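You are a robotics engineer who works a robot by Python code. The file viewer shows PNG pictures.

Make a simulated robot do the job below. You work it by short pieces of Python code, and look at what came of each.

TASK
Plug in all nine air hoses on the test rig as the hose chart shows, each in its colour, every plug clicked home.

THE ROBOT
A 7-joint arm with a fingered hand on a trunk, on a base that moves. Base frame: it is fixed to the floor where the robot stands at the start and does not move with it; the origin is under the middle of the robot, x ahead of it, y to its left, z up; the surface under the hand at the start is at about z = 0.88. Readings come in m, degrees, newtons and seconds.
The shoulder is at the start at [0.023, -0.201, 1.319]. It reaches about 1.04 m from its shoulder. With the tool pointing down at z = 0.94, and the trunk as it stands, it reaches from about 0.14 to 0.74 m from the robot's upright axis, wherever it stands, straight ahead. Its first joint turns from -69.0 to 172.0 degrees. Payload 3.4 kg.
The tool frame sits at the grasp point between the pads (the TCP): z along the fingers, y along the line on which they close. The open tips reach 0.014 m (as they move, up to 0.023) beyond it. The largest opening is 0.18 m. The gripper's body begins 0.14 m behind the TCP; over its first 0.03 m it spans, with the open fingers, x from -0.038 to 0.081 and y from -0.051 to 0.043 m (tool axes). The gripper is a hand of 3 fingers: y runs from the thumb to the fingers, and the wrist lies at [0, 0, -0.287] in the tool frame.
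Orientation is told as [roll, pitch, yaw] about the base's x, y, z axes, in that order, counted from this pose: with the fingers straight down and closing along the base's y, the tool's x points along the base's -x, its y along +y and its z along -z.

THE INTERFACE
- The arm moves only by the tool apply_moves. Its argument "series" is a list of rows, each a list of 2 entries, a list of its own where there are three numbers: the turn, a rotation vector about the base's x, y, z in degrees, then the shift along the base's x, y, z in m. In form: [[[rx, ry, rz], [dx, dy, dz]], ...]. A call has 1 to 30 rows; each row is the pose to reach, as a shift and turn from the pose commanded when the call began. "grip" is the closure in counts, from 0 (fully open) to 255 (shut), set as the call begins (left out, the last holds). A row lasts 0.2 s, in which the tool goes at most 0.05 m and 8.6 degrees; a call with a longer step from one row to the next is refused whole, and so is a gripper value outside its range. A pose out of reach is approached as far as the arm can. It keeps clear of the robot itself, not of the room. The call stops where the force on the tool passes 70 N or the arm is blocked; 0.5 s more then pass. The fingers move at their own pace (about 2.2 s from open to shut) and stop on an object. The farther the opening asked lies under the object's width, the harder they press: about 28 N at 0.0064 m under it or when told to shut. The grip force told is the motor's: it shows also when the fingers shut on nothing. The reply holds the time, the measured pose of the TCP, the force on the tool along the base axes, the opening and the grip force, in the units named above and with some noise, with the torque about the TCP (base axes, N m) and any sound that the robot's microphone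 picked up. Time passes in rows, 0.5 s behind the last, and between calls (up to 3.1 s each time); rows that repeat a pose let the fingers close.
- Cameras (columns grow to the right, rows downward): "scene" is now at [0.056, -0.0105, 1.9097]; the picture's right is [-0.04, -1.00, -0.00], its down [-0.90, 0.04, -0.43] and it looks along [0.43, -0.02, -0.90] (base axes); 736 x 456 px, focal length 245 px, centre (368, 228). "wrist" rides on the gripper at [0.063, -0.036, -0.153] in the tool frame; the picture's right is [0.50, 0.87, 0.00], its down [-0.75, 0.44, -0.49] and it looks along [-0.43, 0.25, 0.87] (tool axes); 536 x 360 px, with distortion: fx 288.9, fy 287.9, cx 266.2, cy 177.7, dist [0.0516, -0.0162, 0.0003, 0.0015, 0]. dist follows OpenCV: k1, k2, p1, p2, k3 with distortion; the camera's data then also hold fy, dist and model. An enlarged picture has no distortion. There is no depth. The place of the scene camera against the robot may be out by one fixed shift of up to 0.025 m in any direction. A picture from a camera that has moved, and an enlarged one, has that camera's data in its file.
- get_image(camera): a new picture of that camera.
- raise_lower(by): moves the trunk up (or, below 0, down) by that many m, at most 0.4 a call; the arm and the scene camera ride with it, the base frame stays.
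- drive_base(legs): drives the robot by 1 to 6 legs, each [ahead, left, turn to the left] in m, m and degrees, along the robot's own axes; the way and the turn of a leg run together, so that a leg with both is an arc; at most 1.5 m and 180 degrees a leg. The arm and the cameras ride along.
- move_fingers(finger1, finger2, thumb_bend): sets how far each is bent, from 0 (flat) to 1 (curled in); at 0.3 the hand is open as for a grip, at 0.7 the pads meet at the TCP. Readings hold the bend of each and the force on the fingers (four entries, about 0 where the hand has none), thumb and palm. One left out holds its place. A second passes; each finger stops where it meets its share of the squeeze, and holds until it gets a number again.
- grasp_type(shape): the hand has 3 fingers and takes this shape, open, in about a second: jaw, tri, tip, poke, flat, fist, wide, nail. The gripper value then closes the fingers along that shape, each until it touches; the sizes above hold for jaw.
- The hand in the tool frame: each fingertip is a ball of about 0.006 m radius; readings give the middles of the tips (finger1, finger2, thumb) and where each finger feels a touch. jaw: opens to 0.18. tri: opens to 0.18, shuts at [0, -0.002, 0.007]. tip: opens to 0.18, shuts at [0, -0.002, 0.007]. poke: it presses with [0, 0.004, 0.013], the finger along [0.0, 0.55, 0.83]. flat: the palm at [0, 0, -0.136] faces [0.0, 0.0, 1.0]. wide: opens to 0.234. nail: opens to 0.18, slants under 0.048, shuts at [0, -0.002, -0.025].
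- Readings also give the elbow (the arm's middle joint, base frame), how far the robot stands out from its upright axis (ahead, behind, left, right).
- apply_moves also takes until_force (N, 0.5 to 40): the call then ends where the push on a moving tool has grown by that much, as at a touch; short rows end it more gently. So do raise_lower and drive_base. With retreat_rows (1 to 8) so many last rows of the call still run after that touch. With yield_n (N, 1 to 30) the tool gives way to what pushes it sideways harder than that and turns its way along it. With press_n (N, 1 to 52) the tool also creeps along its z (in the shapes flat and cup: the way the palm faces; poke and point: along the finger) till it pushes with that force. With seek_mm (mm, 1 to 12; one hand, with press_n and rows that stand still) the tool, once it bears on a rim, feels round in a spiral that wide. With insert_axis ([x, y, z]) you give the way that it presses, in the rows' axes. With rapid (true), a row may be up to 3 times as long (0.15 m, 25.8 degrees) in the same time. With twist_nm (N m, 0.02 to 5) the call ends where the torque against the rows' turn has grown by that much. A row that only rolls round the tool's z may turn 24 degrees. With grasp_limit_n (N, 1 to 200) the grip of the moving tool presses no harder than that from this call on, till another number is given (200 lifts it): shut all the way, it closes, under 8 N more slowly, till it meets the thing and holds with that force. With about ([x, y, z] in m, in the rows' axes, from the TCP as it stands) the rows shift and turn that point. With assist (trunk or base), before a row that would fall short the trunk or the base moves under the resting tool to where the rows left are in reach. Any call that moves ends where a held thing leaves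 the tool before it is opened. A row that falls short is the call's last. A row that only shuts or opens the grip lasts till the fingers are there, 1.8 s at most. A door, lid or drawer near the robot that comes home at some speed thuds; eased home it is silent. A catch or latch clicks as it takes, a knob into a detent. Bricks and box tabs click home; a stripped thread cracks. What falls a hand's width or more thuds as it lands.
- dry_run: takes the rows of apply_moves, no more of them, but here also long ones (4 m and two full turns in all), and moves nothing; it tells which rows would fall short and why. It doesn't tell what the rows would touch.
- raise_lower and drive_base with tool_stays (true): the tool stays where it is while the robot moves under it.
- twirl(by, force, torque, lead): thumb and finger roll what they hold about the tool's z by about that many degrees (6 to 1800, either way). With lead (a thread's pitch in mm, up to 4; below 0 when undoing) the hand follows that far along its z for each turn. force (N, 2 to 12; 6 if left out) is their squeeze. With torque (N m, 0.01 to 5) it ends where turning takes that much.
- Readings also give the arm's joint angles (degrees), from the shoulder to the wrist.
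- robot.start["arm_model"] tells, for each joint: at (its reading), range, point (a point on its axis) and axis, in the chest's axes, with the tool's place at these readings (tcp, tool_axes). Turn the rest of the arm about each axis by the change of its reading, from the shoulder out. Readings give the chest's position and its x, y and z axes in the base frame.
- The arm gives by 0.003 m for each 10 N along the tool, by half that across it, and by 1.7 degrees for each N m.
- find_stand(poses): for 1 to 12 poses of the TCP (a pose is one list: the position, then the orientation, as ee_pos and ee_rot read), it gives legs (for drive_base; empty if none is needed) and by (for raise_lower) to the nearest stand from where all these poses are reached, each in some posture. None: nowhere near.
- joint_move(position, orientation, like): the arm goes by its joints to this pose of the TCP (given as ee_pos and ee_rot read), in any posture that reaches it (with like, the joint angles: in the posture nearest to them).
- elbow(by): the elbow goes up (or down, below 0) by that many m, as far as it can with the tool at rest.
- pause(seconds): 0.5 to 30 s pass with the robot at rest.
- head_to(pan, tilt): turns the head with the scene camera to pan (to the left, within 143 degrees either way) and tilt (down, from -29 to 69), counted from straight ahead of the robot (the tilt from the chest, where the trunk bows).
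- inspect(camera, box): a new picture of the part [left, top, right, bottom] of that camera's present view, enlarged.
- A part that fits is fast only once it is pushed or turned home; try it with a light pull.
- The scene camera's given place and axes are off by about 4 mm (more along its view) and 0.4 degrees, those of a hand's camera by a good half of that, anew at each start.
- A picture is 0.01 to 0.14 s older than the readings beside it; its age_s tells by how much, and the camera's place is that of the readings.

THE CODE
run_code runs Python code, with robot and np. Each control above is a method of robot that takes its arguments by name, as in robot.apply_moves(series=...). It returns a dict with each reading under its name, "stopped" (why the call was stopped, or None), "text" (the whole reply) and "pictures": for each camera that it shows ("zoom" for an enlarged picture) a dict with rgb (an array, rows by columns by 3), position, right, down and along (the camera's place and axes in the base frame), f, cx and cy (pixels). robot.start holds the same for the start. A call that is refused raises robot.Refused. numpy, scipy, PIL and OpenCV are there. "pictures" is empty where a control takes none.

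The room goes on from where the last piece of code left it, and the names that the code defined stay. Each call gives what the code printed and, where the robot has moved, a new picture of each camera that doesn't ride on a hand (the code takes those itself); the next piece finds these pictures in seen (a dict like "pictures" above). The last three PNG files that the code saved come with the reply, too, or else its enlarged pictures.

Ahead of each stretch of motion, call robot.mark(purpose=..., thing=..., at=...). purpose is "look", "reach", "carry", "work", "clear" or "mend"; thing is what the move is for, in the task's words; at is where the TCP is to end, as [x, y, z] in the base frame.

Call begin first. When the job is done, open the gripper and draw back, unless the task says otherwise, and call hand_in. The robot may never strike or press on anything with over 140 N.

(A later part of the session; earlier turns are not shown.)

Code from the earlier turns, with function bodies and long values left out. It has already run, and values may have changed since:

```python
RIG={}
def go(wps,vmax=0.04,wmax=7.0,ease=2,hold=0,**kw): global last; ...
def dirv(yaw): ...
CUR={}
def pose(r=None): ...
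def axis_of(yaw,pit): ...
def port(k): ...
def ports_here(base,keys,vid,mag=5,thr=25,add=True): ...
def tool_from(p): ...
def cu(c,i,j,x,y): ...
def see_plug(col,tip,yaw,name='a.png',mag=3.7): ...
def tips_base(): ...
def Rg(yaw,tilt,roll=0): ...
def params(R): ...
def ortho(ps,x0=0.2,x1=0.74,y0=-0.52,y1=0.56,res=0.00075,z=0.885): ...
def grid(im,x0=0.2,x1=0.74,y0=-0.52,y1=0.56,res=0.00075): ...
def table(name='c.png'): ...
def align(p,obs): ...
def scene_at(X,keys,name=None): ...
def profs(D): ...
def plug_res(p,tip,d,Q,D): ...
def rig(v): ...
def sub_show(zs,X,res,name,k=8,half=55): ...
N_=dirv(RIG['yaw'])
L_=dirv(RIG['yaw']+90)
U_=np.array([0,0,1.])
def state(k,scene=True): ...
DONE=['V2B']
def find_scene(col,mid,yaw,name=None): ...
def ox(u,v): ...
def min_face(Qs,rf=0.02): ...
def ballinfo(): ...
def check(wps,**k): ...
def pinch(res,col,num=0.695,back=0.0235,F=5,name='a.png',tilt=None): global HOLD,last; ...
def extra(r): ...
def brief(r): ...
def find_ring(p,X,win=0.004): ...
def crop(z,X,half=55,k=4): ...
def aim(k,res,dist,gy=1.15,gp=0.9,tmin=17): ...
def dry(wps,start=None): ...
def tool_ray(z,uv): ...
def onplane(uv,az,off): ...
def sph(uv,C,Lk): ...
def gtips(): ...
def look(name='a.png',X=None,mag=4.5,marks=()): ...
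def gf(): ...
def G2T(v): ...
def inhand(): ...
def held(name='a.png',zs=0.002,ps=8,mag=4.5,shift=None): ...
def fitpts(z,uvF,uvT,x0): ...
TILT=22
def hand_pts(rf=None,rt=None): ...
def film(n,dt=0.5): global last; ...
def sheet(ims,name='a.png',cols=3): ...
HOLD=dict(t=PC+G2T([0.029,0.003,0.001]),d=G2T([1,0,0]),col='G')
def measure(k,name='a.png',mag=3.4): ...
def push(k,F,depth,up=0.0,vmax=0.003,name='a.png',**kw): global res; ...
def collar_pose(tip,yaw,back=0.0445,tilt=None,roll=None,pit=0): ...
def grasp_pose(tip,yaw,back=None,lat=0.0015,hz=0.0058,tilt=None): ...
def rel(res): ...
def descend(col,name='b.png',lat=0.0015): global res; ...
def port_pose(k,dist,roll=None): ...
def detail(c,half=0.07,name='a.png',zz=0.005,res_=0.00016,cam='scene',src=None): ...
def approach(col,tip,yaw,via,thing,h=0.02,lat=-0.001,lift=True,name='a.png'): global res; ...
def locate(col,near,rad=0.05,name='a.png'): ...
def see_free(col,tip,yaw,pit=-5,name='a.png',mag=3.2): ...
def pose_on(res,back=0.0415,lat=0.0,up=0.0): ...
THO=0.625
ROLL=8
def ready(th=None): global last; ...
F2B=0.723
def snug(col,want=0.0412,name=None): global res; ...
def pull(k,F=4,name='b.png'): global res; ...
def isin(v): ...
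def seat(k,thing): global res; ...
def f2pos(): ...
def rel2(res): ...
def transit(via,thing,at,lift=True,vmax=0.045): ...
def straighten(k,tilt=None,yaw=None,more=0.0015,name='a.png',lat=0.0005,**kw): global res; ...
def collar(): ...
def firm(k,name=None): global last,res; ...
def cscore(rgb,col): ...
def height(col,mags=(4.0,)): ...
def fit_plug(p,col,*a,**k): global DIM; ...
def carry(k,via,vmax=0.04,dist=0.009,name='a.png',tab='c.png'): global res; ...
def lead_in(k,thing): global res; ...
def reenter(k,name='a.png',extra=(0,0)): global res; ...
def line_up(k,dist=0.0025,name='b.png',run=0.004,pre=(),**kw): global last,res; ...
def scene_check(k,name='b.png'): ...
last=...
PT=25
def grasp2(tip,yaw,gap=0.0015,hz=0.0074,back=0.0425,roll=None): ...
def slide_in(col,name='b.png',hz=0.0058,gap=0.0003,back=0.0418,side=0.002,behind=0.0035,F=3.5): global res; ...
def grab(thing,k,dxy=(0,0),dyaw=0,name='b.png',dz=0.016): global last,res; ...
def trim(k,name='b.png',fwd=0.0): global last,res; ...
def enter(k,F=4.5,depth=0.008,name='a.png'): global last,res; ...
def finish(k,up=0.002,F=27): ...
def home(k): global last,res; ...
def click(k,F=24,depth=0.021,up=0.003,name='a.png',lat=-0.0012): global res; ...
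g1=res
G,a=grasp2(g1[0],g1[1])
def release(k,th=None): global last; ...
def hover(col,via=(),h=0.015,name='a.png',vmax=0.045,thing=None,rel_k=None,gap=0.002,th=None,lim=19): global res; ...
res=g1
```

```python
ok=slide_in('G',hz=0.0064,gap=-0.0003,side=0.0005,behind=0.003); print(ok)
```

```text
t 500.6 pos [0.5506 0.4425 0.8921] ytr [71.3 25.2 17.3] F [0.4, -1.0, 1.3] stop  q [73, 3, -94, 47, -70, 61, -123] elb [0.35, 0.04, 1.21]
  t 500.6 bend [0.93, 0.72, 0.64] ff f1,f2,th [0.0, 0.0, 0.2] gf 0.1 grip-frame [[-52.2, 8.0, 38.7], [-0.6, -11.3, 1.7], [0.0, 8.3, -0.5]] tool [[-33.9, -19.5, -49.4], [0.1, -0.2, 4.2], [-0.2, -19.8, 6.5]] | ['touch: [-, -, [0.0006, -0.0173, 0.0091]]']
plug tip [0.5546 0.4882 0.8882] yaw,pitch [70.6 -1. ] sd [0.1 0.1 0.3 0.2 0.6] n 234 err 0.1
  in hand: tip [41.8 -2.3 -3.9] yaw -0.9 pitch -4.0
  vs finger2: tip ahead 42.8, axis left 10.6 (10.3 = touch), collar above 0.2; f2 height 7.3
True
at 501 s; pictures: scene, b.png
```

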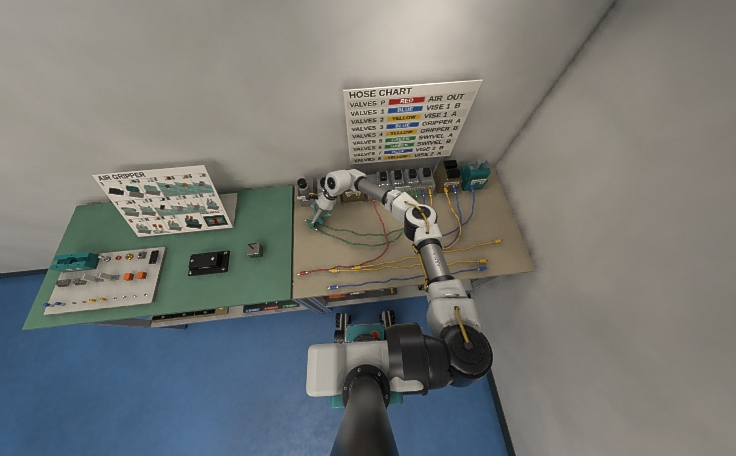

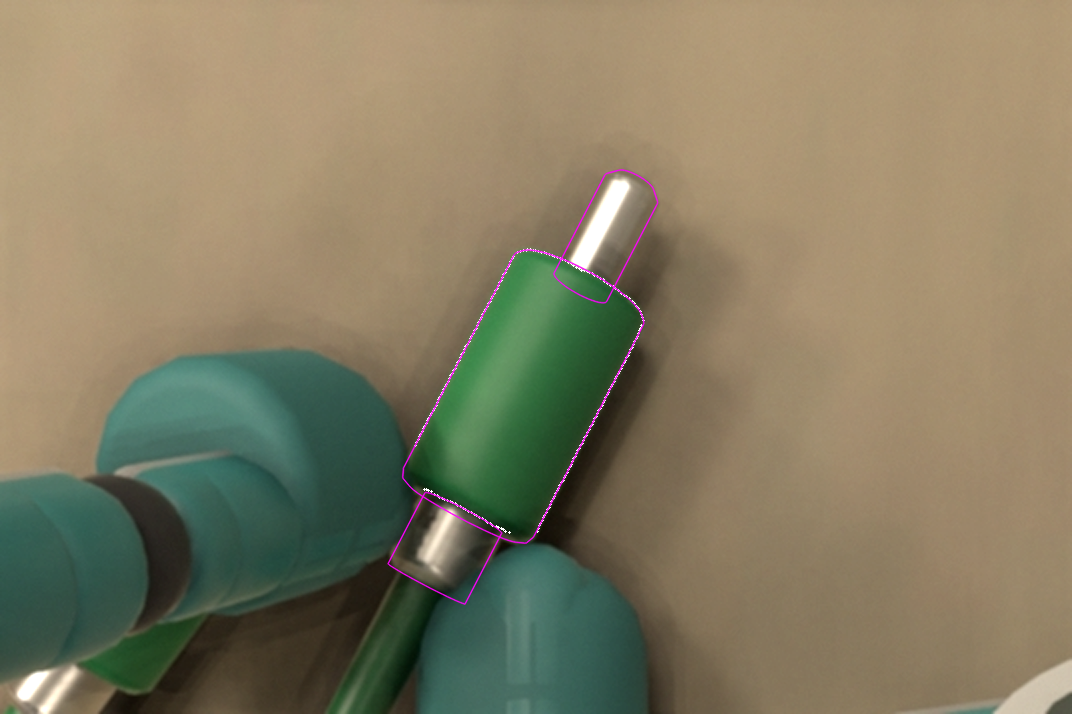

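```python
def carry(k,via,vmax=0.035,dist=0.011,name='a.png',tab='c.png',creep=3):
    global res
    CUR['shift']=np.zeros(3); keep=dict(HOLD)
    c=HOLD['t']-0.0415*HOLD['d']; dg=Rg(0,TILT,0)@HOLD['d']; HOLD['d']=G2T(axis_of(np.degrees(np.arctan2(dg[1],dg[0])),np.degrees(np.arcsin(dg[2]))+creep)); HOLD['t']=c+0.0415*HOLD['d']
    Pp,ap=port_pose(k,dist)
    wps=[(np.array(p[:3],float),(p[3],PT+(p[4] if len(p)>4 else 0),ROLL+(3 if i==0 else 0))) for i,p in enumerate(via)]+[(Pp-N_*0.016+U_*0.002,ap),(Pp,ap)]
    if not check(wps,vmax=vmax): HOLD.update(keep); return False
    r=go(wps,vmax=vmax,hold=1); gf()
    if tab: table(tab)
    if r['stopped']: return False
    res=measure(k,name,mag=2.8); collar(); return True
ok=grab('green plug for SWIVEL B','SB',(0.004,-0.003),-3,dz=0.018); print(ok)
if ok: print(carry('SB',[(0.562,0.40,0.932,48,0),(0.556,0.35,0.937,18,0)],vmax=0.025))
```

```text
t 501.9 bend [0.93, 0.72, 0.68] ff f1,f2,th [0.1, 6.5, 7.3] gf 7.0 grip-frame [[-52.2, 8.0, 38.7], [-0.8, -13.5, 1.4], [0.8, 2.2, -2.4]] tool [[-33.9, -19.5, -49.4], [-0.2, 2.0, 4.4], [-0.2, -13.7, 8.5]] | ['touch: [-, [-0.0015, -0.0019, 0.0081], [0.0003, -0.0102, 0.0091]]']
t 503.1 pos [0.5566 0.4404 0.9094] ytr [67.9 24.9 13.9] F [-0.8, 0.3, -0.5] stop  q [76, 6, -96, 54, -74, 58, -114] elb [0.36, 0.02, 1.23]
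  t 503.1 bend [0.93, 0.71, 0.68] ff f1,f2,th [0.1, 7.6, 6.6] gf 6.8 grip-frame [[-52.2, 8.0, 38.7], [-0.8, -13.4, 0.9], [0.8, 2.2, -2.4]] tool [[-33.9, -19.5, -49.4], [-0.4, 1.9, 4.9], [-0.2, -13.7, 8.5]] | ['touch: [-, [-0.0017, -0.0027, 0.0092], [-0.0001, -0.0096, 0.0084]]']
plug tip [0.5721 0.4816 0.9035] yaw,pitch [58.8  1.2] sd [0.1 0.1 0.5 0.2 1.1] n 193 err 0.07
  in hand: tip [ 41.4 -11.8  -2.6] yaw -8.5 pitch 0.5
  collar in the grip frame [ 0.3 -5.7 -3. ]
False
at 503 s; pictures: scene, b.png
```

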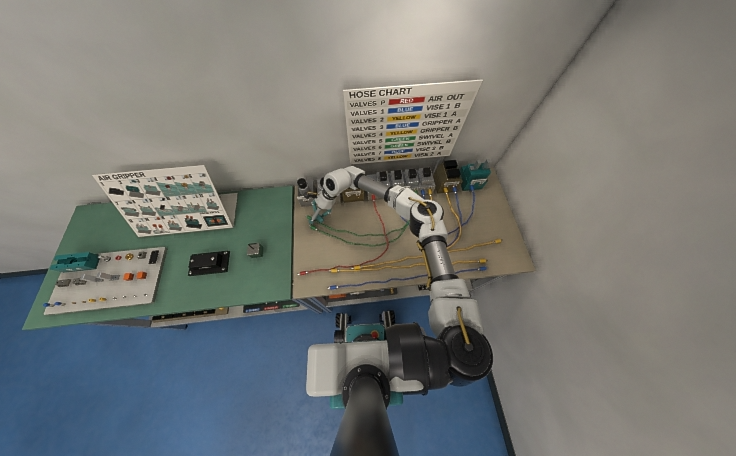

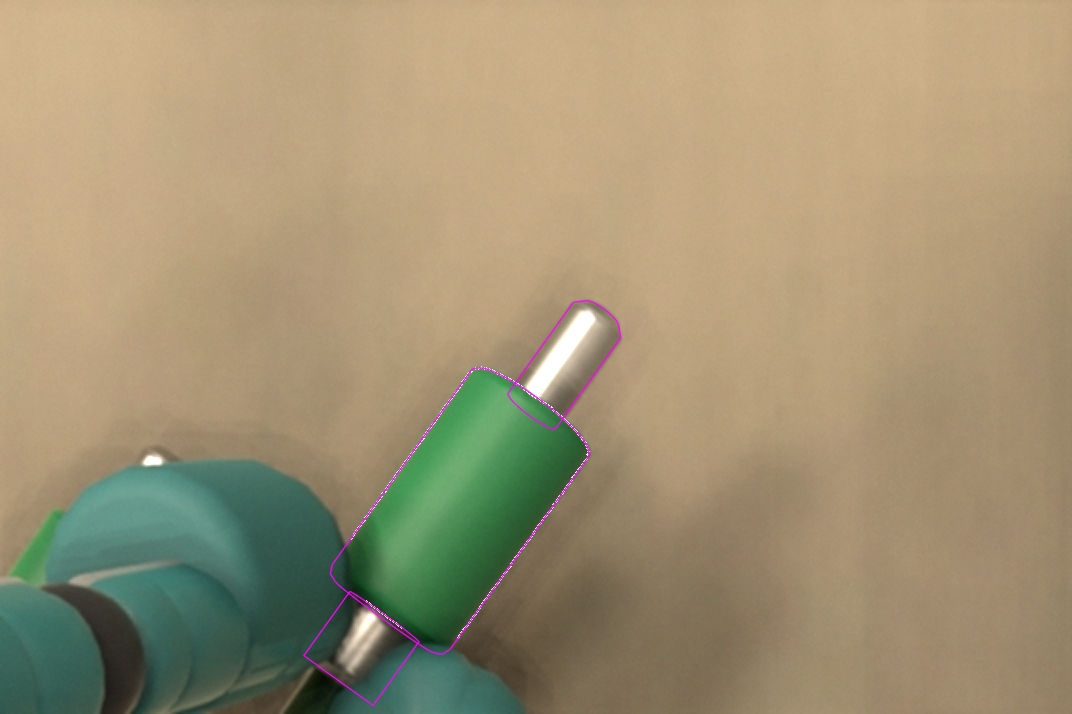

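```python
print(carry('SB',[(0.562,0.40,0.932,48,0),(0.556,0.35,0.937,20,-1)],vmax=0.025,creep=2)); scene_check('SB','b.png')
```

```text
11 rows; face room 28 mm; every row is in reach
t 505.9 pos [0.5886 0.3395 0.9337] ytr [12.  20.5  7.9] F [0.5, 0.5, -0.8] stop  q [92, 12, -110, 76, -98, 53, -31] elb [0.37, -0.03, 1.33]
  t 505.9 bend [0.93, 0.71, 0.68] ff f1,f2,th [0.0, 7.7, 6.5] gf 7.0 grip-frame [[-52.2, 8.0, 38.7], [-2.1, -13.5, 0.3], [0.8, 2.2, -2.4]] tool [[-33.9, -19.5, -49.4], [-1.8, 2.0, 4.9], [-0.2, -13.7, 8.5]] | ['touch: [-, [-0.0023, -0.002, 0.0091], [0.0, -0.0097, 0.0094]]']
  rings ['SB'] camera shift [0.7 1.  0. ] res [-0. -0.]
plug tip [0.6316 0.3506 0.9247] yaw,pitch [ 3.8 -0.3] sd [0.1 0.1 0.6 0.2 1.2] n 180 err 0.16
  in hand: tip [ 41.5 -11.8  -2.3] yaw -8.2 pitch 2.3
  => to port (fwd,left,up) [11.2 -2.4  1.5] yaw err 0.2 pitch -0.3
  collar in the grip frame [ 0.4 -5.8 -4. ]
True
at 506 s; pictures: scene, c.png, a.png, b.png
```

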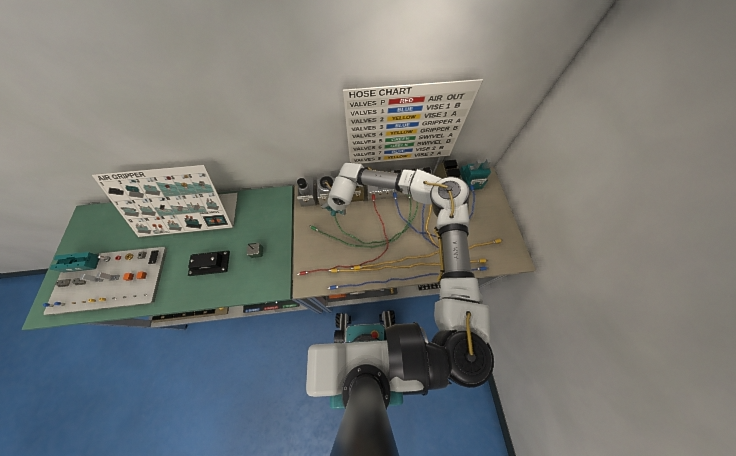

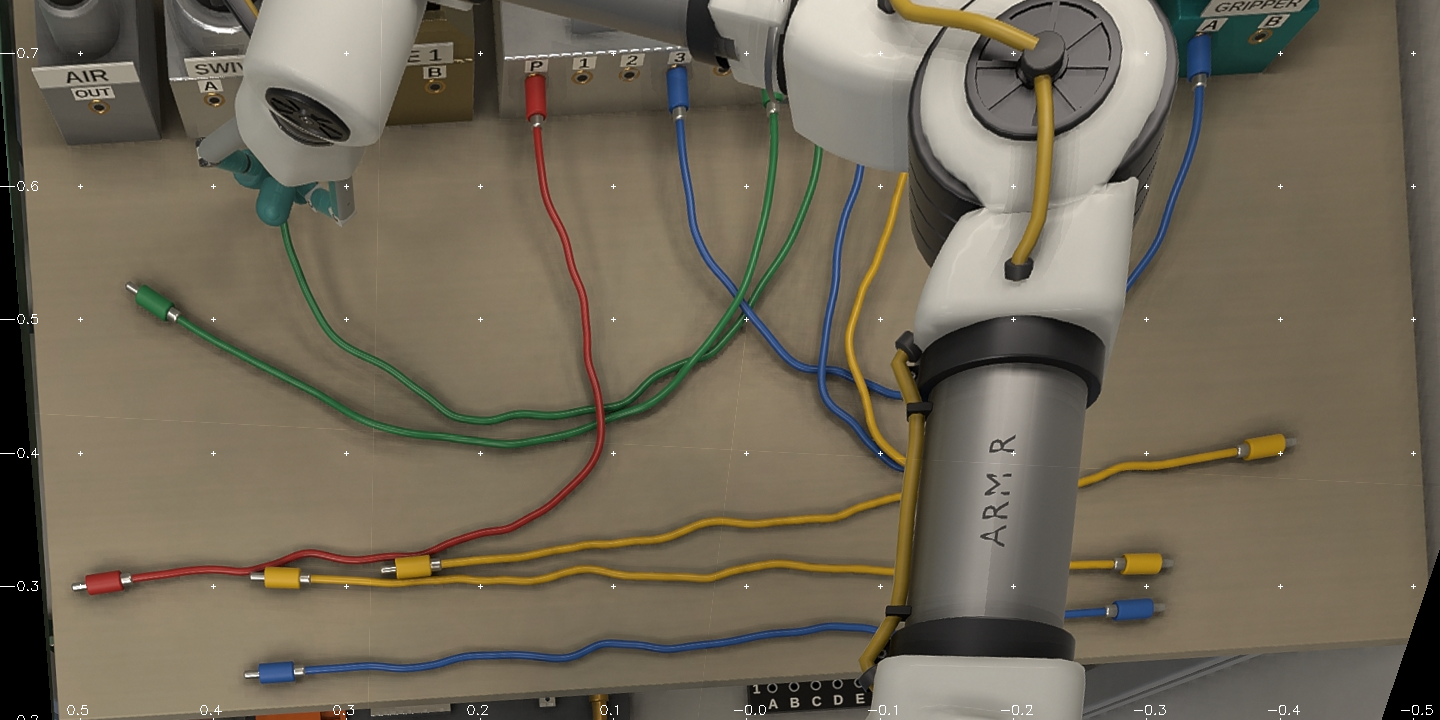

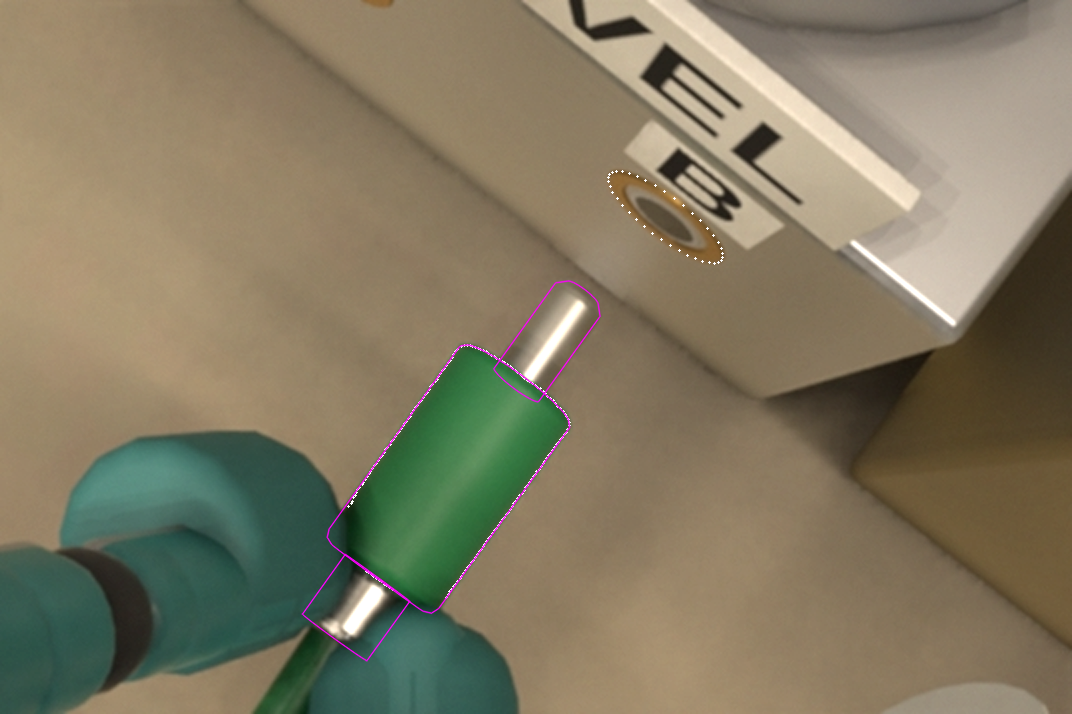

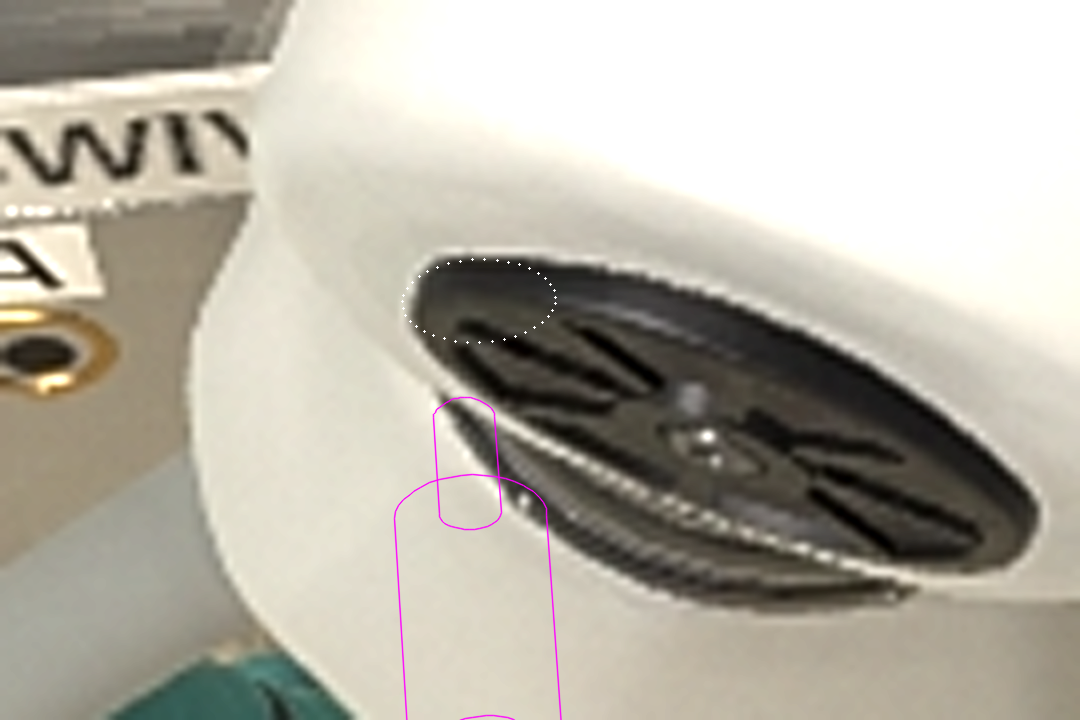

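```python
ZB={'B':0,'G':-0.0005,'R':-0.0008,'Y':0}     # where the fit puts a tip that is really on the port's axis
def off(k): return rig(port(k)+U_*ZB[HOLD['col']]-res[0])
def trim(k,name='b.png',fwd=0.0):
    global res,last
    v=off(k); d=L_*v[1]+U_*v[2]+N_*fwd
    last=robot.apply_moves(series=[[[0,0,0],(d*f).round(5).tolist()] for f in (0.6,1)]); brief(last)
    res=measure(k,name,mag=2.8); return off(k)
def enter(k,F=4.5,depth=0.008,name='a.png'):
    global res,last
    v=off(k); c=L_*v[1]+U_*v[2]; sl=U_*np.radians(res[2])+L_*np.radians(res[1]-RIG['yaw'])
    pts=[c+N_*max(v[0]-0.0008,0.0005)]+[c+N_*(v[0]+s)+sl*s for s in np.linspace(0.002,depth,4)]
    last=robot.apply_moves(series=[[[0,0,0],p.round(5).tolist()] for p in pts],until_force=F); brief(last); extra(last); gf()
    res=measure(k,name,mag=2.8); collar(); return off(k)
def lead_in(k,thing):
    robot.mark(purpose='work',thing=thing,at=(port_pose(k,-0.012)[0]).tolist())
    line_up(k,0.003,name='b.png',run=0.004); collar(); v=off(k)
    if abs(res[1]-RIG['yaw'])>5 or abs(res[2])>6 or v[0]<0.0005: print('NOT LINED UP'); return False
    for i in range(2):
        if np.hypot(v[1],v[2])>0.0014: v=trim(k,fwd=max(0,v[0]-0.0025))
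    if np.hypot(v[1],v[2])>0.0016: print('NOT CENTRED'); return False
    v=enter(k)
    if not (v[0]<-0.003 and abs(res[1]-RIG['yaw'])<8 and abs(res[2])<8): print('NOT IN'); return False
    return True
k='SB'; print(lead_in(k,'green plug into SWIVEL B'))
```

```text
t 506.9 pos [0.5967 0.3371 0.9352] ytr [12.1 20.9  8.3] F [-0.4, 0.0, 0.2] stop  q [92, 13, -109, 76, -98, 53, -32] elb [0.37, -0.03, 1.33]
  t 506.9 bend [0.93, 0.71, 0.68] ff f1,f2,th [0.1, 7.8, 6.7] gf 7.1 grip-frame [[-52.2, 8.0, 38.7], [-2.1, -13.5, 0.3], [0.8, 2.2, -2.4]] tool [[-33.9, -19.5, -49.4], [-1.8, 2.0, 4.9], [-0.2, -13.7, 8.5]] | ['touch: [-, [-0.0022, -0.002, 0.0093], [0.0, -0.0098, 0.0092]]']
  rings ['SB'] camera shift [0.9 1.4 0. ] res [-0.  -0.1]
plug tip [0.64   0.3487 0.9264] yaw,pitch [3.8 0.1] sd [0.1 0.1 0.6 0.2 1.2] n 179 err 0.12
  in hand: tip [ 41.5 -11.7  -2.5] yaw -8.1 pitch 2.3
  => to port (fwd,left,up) [ 3.   0.1 -0.2] yaw err 0.3 pitch 0.1
  collar in the grip frame [ 0.5 -5.9 -4.2]
t 508.4 pos [0.6044 0.3393 0.9354] ytr [12.2 21.   8.3] F [-4.8, 0.2, 1.0] stop  q [91, 12, -109, 73, -96, 53, -35] elb [0.37, -0.02, 1.32]
  t 508.4 bend [0.93, 0.71, 0.68] ff f1,f2,th [0.0, 7.4, 8.0] gf 7.7 grip-frame [[-52.2, 8.0, 38.7], [-2.4, -12.6, -1.5], [0.8, 2.2, -2.4]] tool [[-33.9, -19.5, -49.4], [-2.8, 1.1, 6.5], [-0.2, -13.7, 8.5]] | ['touch: [-, [-0.0031, -0.0029, 0.0085], [0.0001, -0.0107, 0.0097]]']
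  rings ['SA'] camera shift [1.1 1.6 0.1] res [-0.  -0.1]
plug tip [0.6465 0.3493 0.9245] yaw,pitch [ 0.8 -2.2] sd [0.1 0.1 0.6 0.2 1.2] n 166 err 0.15
  in hand: tip [ 39.9 -13.6  -4.5] yaw -11.6 pitch 0.4
  => to port (fwd,left,up) [-3.6 -0.2  1.7] yaw err -2.7 pitch -2.2
  collar in the grip frame [-0.8 -5.2 -4.8]
True
at 508 s; pictures: scene, b.png, a.png
```

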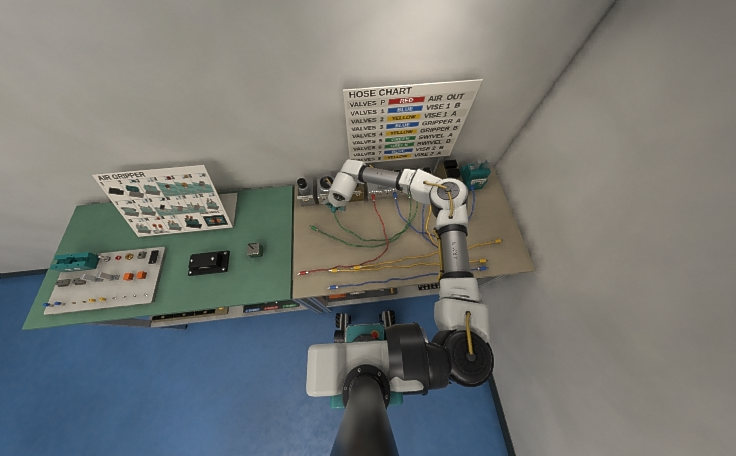

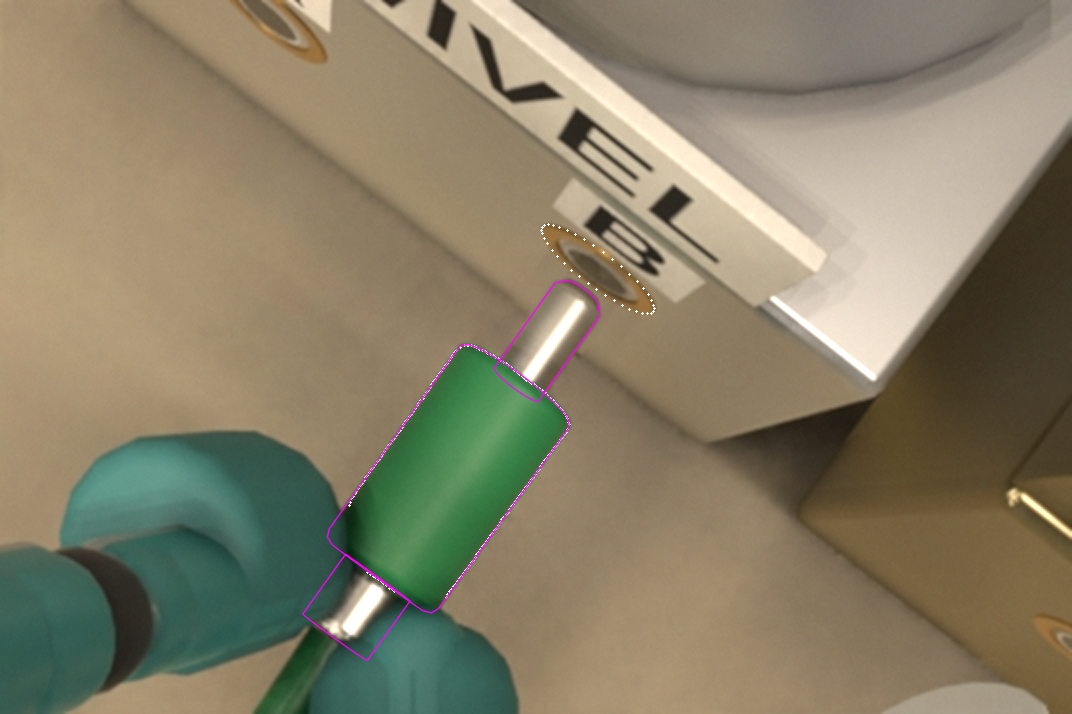

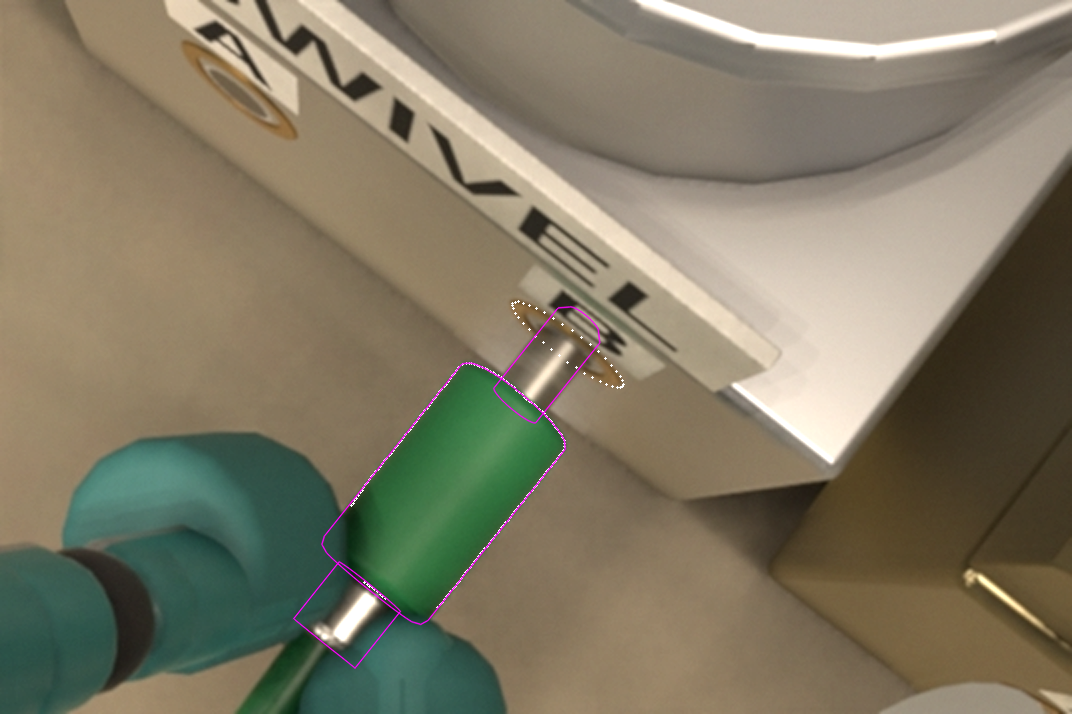

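```python
ZB['G']=-0.0012
def home(k,up=0.001):
    "the nipple is in: square the plug, firm the pinch, press home, pull"
    global res,last
    d=L_*(0.0015+0.03*np.radians(res[1]-RIG['yaw']))+U_*(0.02*np.radians(res[2]))+N_*0.0015
    last=robot.apply_moves(series=[[[0,0,0],d.round(5).tolist()]],grasp_limit_n=200); brief(last)
    c=firm(k,'c.png'); v=rig(port(k)-res[0]); print('  collar height with the tip on the axis %.1f'%((c[2]+v[2])*1e3))
    if abs(c[2]+v[2]*0.8+0.0005)>0.0035 or last['finger forces'][1]<6 or v[0]>-0.003: print('GRIP DOUBTFUL'); return False
    res=(res[0],RIG['yaw']+0.8*(res[1]-RIG['yaw']),0.6*res[2])
    return finish(k,up=up,F=28)
print(home('SB'),DONE)
```

```text
t 509.2 pos [0.6058 0.3397 0.9351] ytr [12.1 20.9  8.4] F [-5.3, -0.9, -0.5] stop  q [91, 12, -109, 73, -96, 53, -35] elb [0.37, -0.02, 1.32]
  t 510.2 bend [0.93, 0.71, 0.7] ff f1,f2,th [0.0, 13.3, 13.9] gf 13.6 grip-frame [[-52.2, 8.0, 38.7], [-2.0, -16.2, -0.8], [1.4, -2.0, -1.3]] tool [[-33.9, -19.5, -49.4], [-2.2, 4.7, 6.0], [0.8, -9.5, 7.7]] | ['touch: [-, [-0.0021, 0.002, 0.0096], [0.0007, -0.0074, 0.0098]]']
  rings ['SA'] camera shift [0.2 0.3 0. ] res [-0. -0.]
plug tip [0.6491 0.3493 0.9249] yaw,pitch [ 6.1 -1.5] sd [0.1 0.1 0.6 0.2 1.2] n 166 err 0.09
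  in hand: tip [ 40.8 -14.5  -4.3] yaw -6.2 pitch 0.5
  => to port (fwd,left,up) [-6.2  0.   1.3] yaw err 2.6 pitch -1.5
  collar in the grip frame [ -0.5 -10.   -4.6]
  collar height with the tip on the axis -3.3
t 512.7 pos [0.6232 0.3437 0.9403] ytr [12.4 20.4  8.4] F [-17.3, -1.0, 7.1] stop  q [90, 10, -107, 67, -94, 54, -41] elb [0.37, -0.01, 1.32]
  >> heard: snap
  t 512.7 bend [0.93, 0.66, 0.7] ff f1,f2,th [0.0, 18.2, 11.7] gf 14.6 grip-frame [[-52.2, 8.0, 38.7], [-11.2, -17.2, -6.7], [0.8, -4.1, -0.9]] tool [[-33.9, -19.5, -49.4], [-12.9, 5.7, 8.0], [0.4, -7.4, 7.1]] | ['touch: [-, [-0.0125, 0.0032, 0.0103], [-0.0025, -0.0062, 0.0107]]']
plug tip [0.6535 0.3485 0.9249] yaw,pitch [ 2.7 -1. ] sd [0.1 0.1 0.7 0.3 1.2] n 181 err 0.16
  in hand: tip [ 28.6 -15.9  -8.5] yaw -9.8 pitch 2.0
  => to port (fwd,left,up) [-10.5   1.1   1.3] yaw err -0.9 pitch -1.0
t 513.9 pos [0.6179 0.3429 0.9381] ytr [12.2 21.5  8.7] F [2.4, 2.8, 6.1] stop  q [90, 12, -108, 71, -96, 52, -37] elb [0.37, -0.02, 1.32]
  >> mean force: [1.25, 3.24, 6.63]
  t 513.9 bend [0.93, 0.68, 0.7] ff f1,f2,th [0.0, 9.2, 14.5] gf 11.8 grip-frame [[-52.2, 8.0, 38.7], [-7.5, -18.3, -4.9], [0.8, -4.1, -0.9]] tool [[-33.9, -19.5, -49.4], [-8.8, 6.8, 7.7], [0.4, -7.4, 7.1]] | ['touch: [-, [-0.0092, 0.0043, 0.0135], [-0.002, -0.0062, 0.0104]]']
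plug tip [0.6523 0.3496 0.9253] yaw,pitch [5.2 2.5] sd [0.1 0.1 0.7 0.3 1.2] n 151 err 0.19
  in hand: tip [ 32.7 -14.4  -6.6] yaw -6.5 pitch 4.1
  => to port (fwd,left,up) [-9.4 -0.1  0.9] yaw err 1.7 pitch 2.5
depth after pull 9.4 mm force [2.4, 2.8, 6.1]
False ['V2B', '6', 'V2A', '8', '7', '5', '3', 'GA', 'P']
at 514 s; pictures: scene, c.png, b.png, a.png
```

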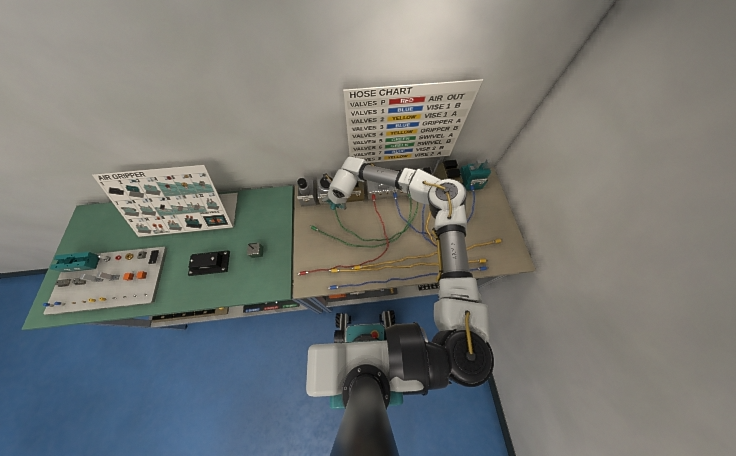

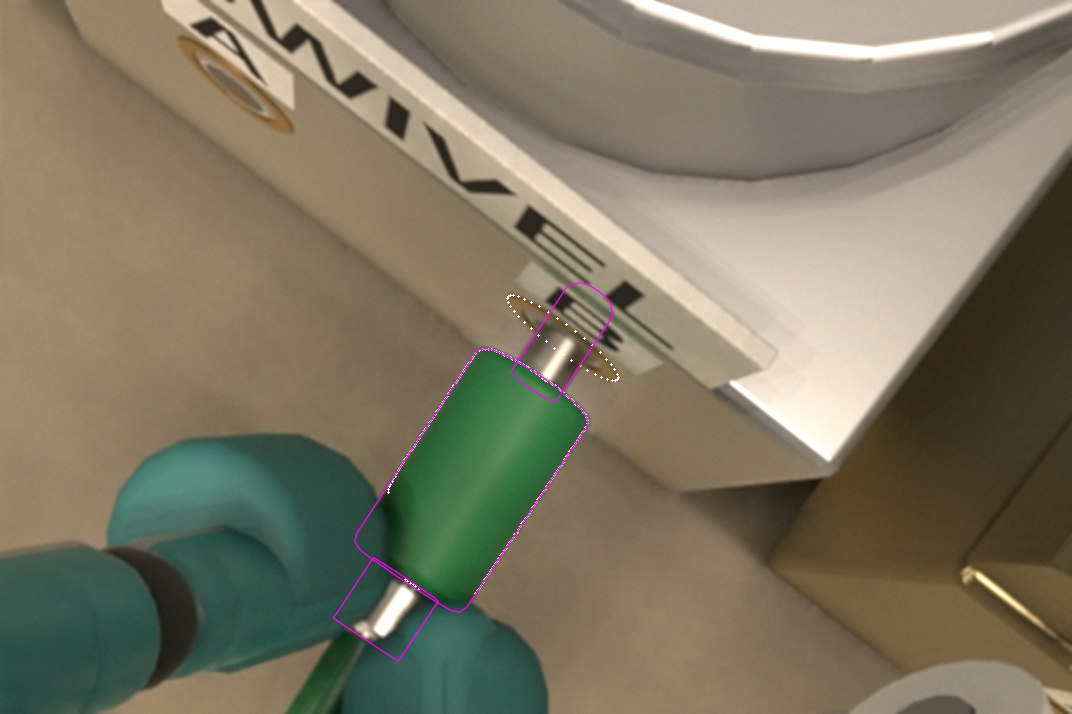

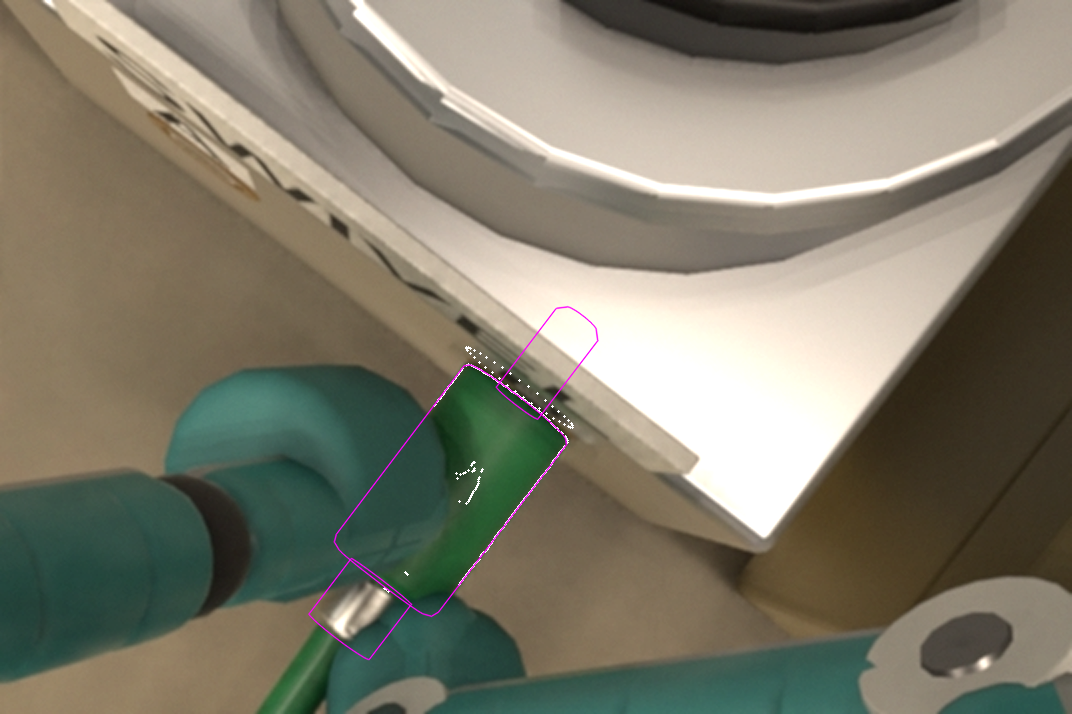

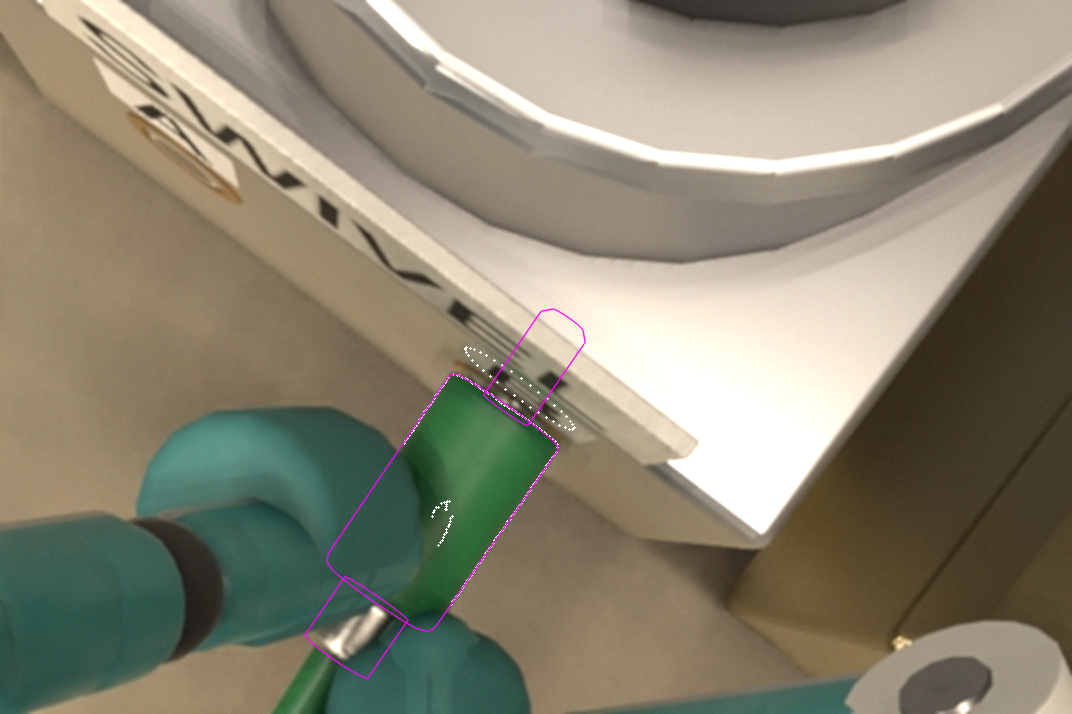

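```python
P_,R_=pose(); a=tuple(params(R_))
r=go([(P_-N_*0.0035,a)],vmax=0.005,ease=0,hold=2); gf()
P_,R_=pose(); HOLD['t']=R_.T@(port(k)+N_*0.011-P_); HOLD['d']=R_.T@N_; res=measure(k,'a.png',mag=2.8)
```

```text
t 515.1 pos [0.6128 0.3416 0.9399] ytr [12.3 21.2  8.9] F [-1.3, 0.7, 2.1] stop stopped in row 3: the held thing left the tool; the commande q [91, 12, -108, 72, -96, 53, -36] elb [0.37, -0.02, 1.32]
  >> mean force: [-1.18, 2.27, 6.35]
  t 515.1 bend [0.93, 0.71, 0.71] ff f1,f2,th [0.1, 0.0, 0.0] gf 0.0 grip-frame [[-52.2, 8.0, 38.7], [-0.9, -15.1, 1.6], [0.6, -5.5, -0.9]] tool [[-33.9, -19.5, -49.4], [-0.2, 3.6, 4.2], [0.2, -6.0, 7.1]] | []
  rings ['SA'] camera shift [0.6 1.  0. ] res [-0.  -0.1]
plug tip [0.6541 0.3497 0.9258] yaw,pitch [5.7 3.3] sd [0.1 0.1 0.7 0.3 1.2] n 164 err 0.16
  in hand: tip [ 39.3 -15.4  -7.6] yaw -6.0 pitch 5.1
  => to port (fwd,left,up) [-11.1  -0.1   0.4] yaw err 2.2 pitch 3.3
at 515 s; pictures: scene, a.png
```

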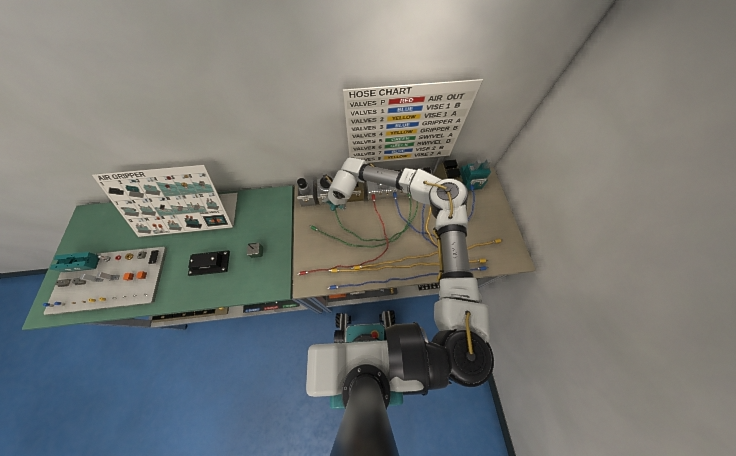

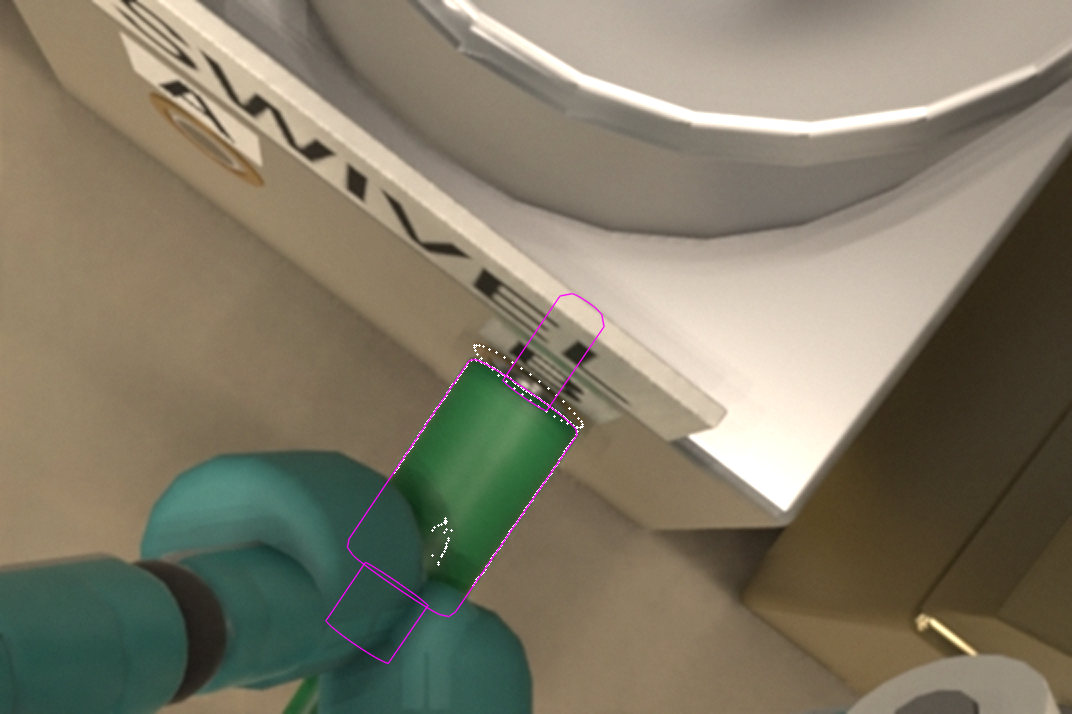

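```python
DONE.append('SB'); THO=0.62
res=find_scene('G',(0.513,0.445),53,None)
ok=hover('G',[(0.565,0.375,0.968,28,12)],thing='green plug for SWIVEL A',rel_k='SB',vmax=0.03); print(ok)
if ok:
    f=np.array(last['fingertips'][1])*1e3
    print(slide_in('G',hz=0.0052))
```

```text
plug tip [0.5244 0.4639 0.8883] yaw,pitch [56.9 -0.2] sd [0.1 0.1 0.1 0.2 0.2] n 270 err 0.64
11 rows; face room 7 mm; every row is in reach
  t 516.0 bend [0.93, 0.75, 0.62] ff f1,f2,th [0.0, 0.0, 0.0] gf 0.1 grip-frame [[-52.2, 8.0, 38.7], [4.7, -4.3, 10.3], [0.6, 13.5, -1.4]] tool [[-33.9, -19.5, -49.4], [8.2, -7.2, -1.8], [0.0, -25.0, 7.5]] | []
t 518.8 pos [0.508  0.4184 0.9074] ytr [56.6 25.  17. ] F [-0.2, 0.3, -0.1] stop  q [78, 15, -99, 73, -80, 49, -91] elb [0.36, -0.04, 1.24]
  t 518.8 bend [0.93, 0.75, 0.62] ff f1,f2,th [0.0, 0.0, 0.0] gf 0.1 grip-frame [[-52.2, 8.0, 38.7], [4.9, -3.2, 9.4], [0.6, 13.5, -1.4]] tool [[-33.9, -19.5, -49.4], [8.1, -8.3, -0.9], [0.0, -25.0, 7.5]] | []
plug tip [0.5251 0.4638 0.8885] yaw,pitch [57.6 -0.6] sd [0.1 0.1 0.4 0.2 0.6] n 221 err 0.09
  vs finger2: tip ahead 45.9, axis left 9.1 (10.3 = touch), collar above -14.8; f2 height 22.6
True
t 520.7 pos [0.5126 0.4194 0.8896] ytr [57.6 25.2 16.7] F [-0.2, 0.1, 1.6] stop  q [76, 14, -99, 70, -80, 48, -95] elb [0.36, -0.03, 1.23]
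  t 520.7 bend [0.93, 0.76, 0.62] ff f1,f2,th [0.0, 1.5, 0.4] gf 0.4 grip-frame [[-52.2, 8.0, 38.7], [6.7, -3.3, 12.0], [0.6, 13.5, -1.4]] tool [[-33.9, -19.5, -49.4], [10.7, -8.2, -2.6], [0.0, -25.0, 7.5]] | ['touch: [-, [0.0077, -0.0118, 0.004], [0.0037, -0.0213, 0.0089]]']
plug tip [0.5235 0.4637 0.8878] yaw,pitch [57.5 -1.1] sd [0.1 0.1 0.4 0.2 0.6] n 204 err 0.12
  in hand: tip [40.6  1.9 -2.8] yaw -0.4 pitch -4.3
  vs finger2: tip ahead 41.6, axis left 13.9 (10.3 = touch), collar above 2.3; f2 height 4.8
False
at 521 s; pictures: scene, a.png, b.png
```

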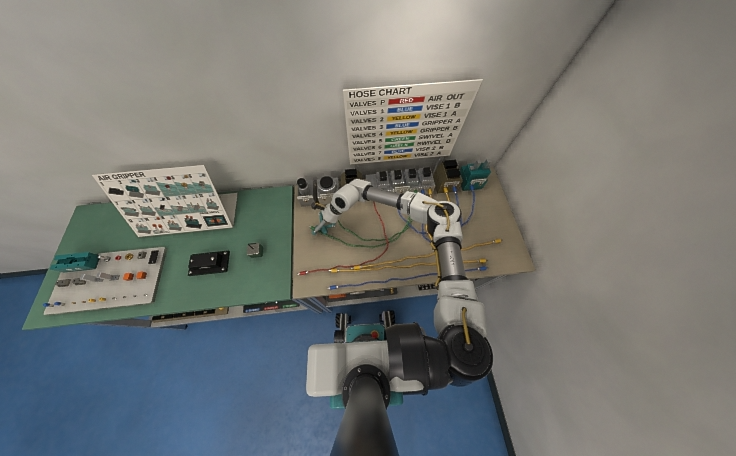

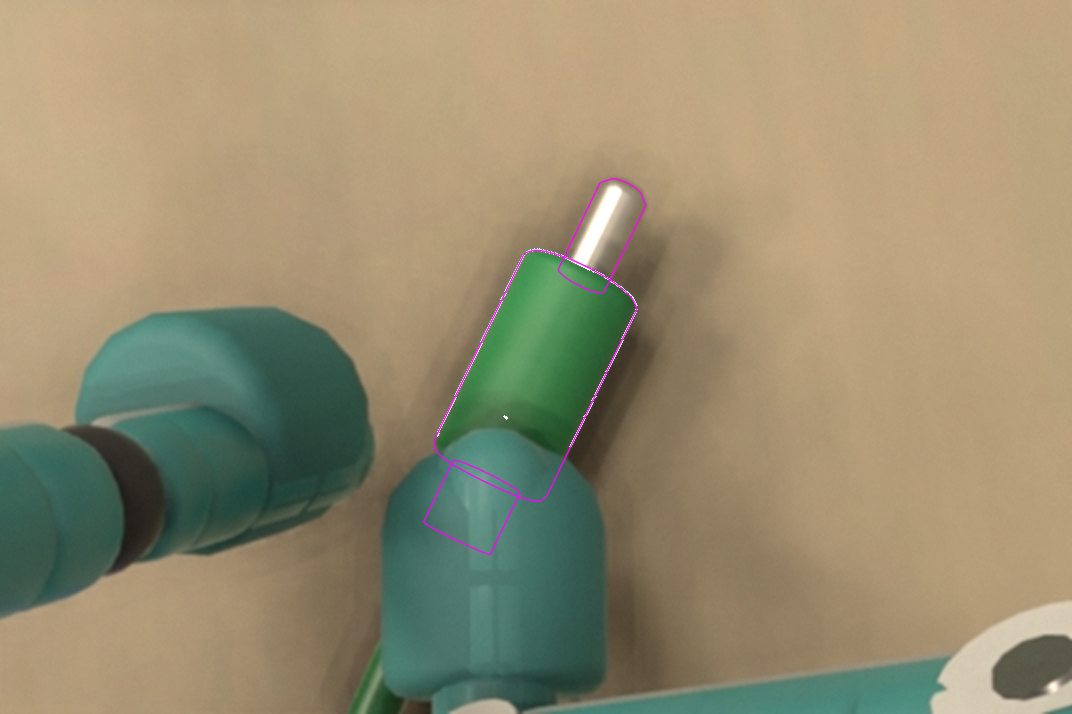

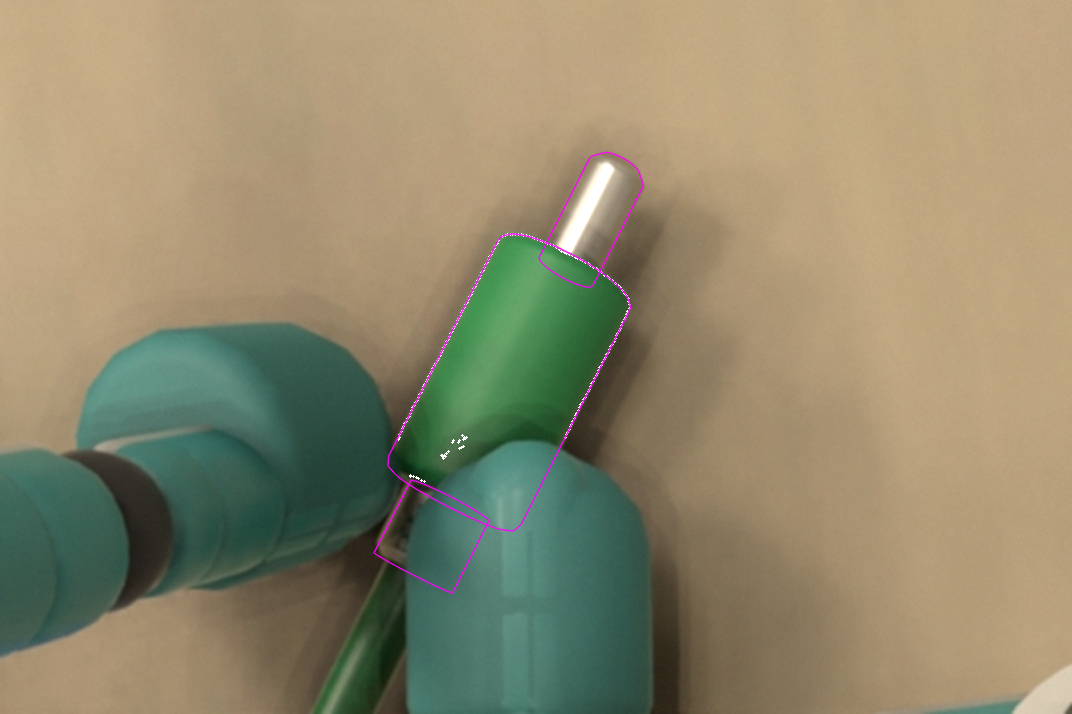

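```python
robot.mark(purpose='mend',thing='green plug for SWIVEL A',at=pose()[0].tolist())
last=robot.move_fingers(finger2=F2B); gf(); print(last['force'])
res=see_plug('G',res[0],res[1],name='b.png',mag=3.0); rel(res); rel2(res)
```

```text
t 522.1 bend [0.93, 0.73, 0.62] ff f1,f2,th [0.1, 0.0, 0.0] gf 0.0 grip-frame [[-52.2, 8.0, 38.7], [3.9, -8.5, 1.7], [0.6, 13.5, -1.4]] tool [[-33.9, -19.5, -49.4], [4.3, -3.0, 5.9], [0.0, -25.0, 7.5]] | []
[0.3, 0.2, 0.0]
plug tip [0.525  0.4671 0.8878] yaw,pitch [59.9 -0.8] sd [0.1 0.1 0.3 0.2 0.6] n 268 err 0.11
  in hand: tip [43.5  2.7 -2.7] yaw 1.8 pitch -4.6
  vs finger2: tip ahead 45.0, axis left 12.9 (10.3 = touch), collar above 2.8; f2 height 4.3
at 523 s; pictures: scene, b.png
```

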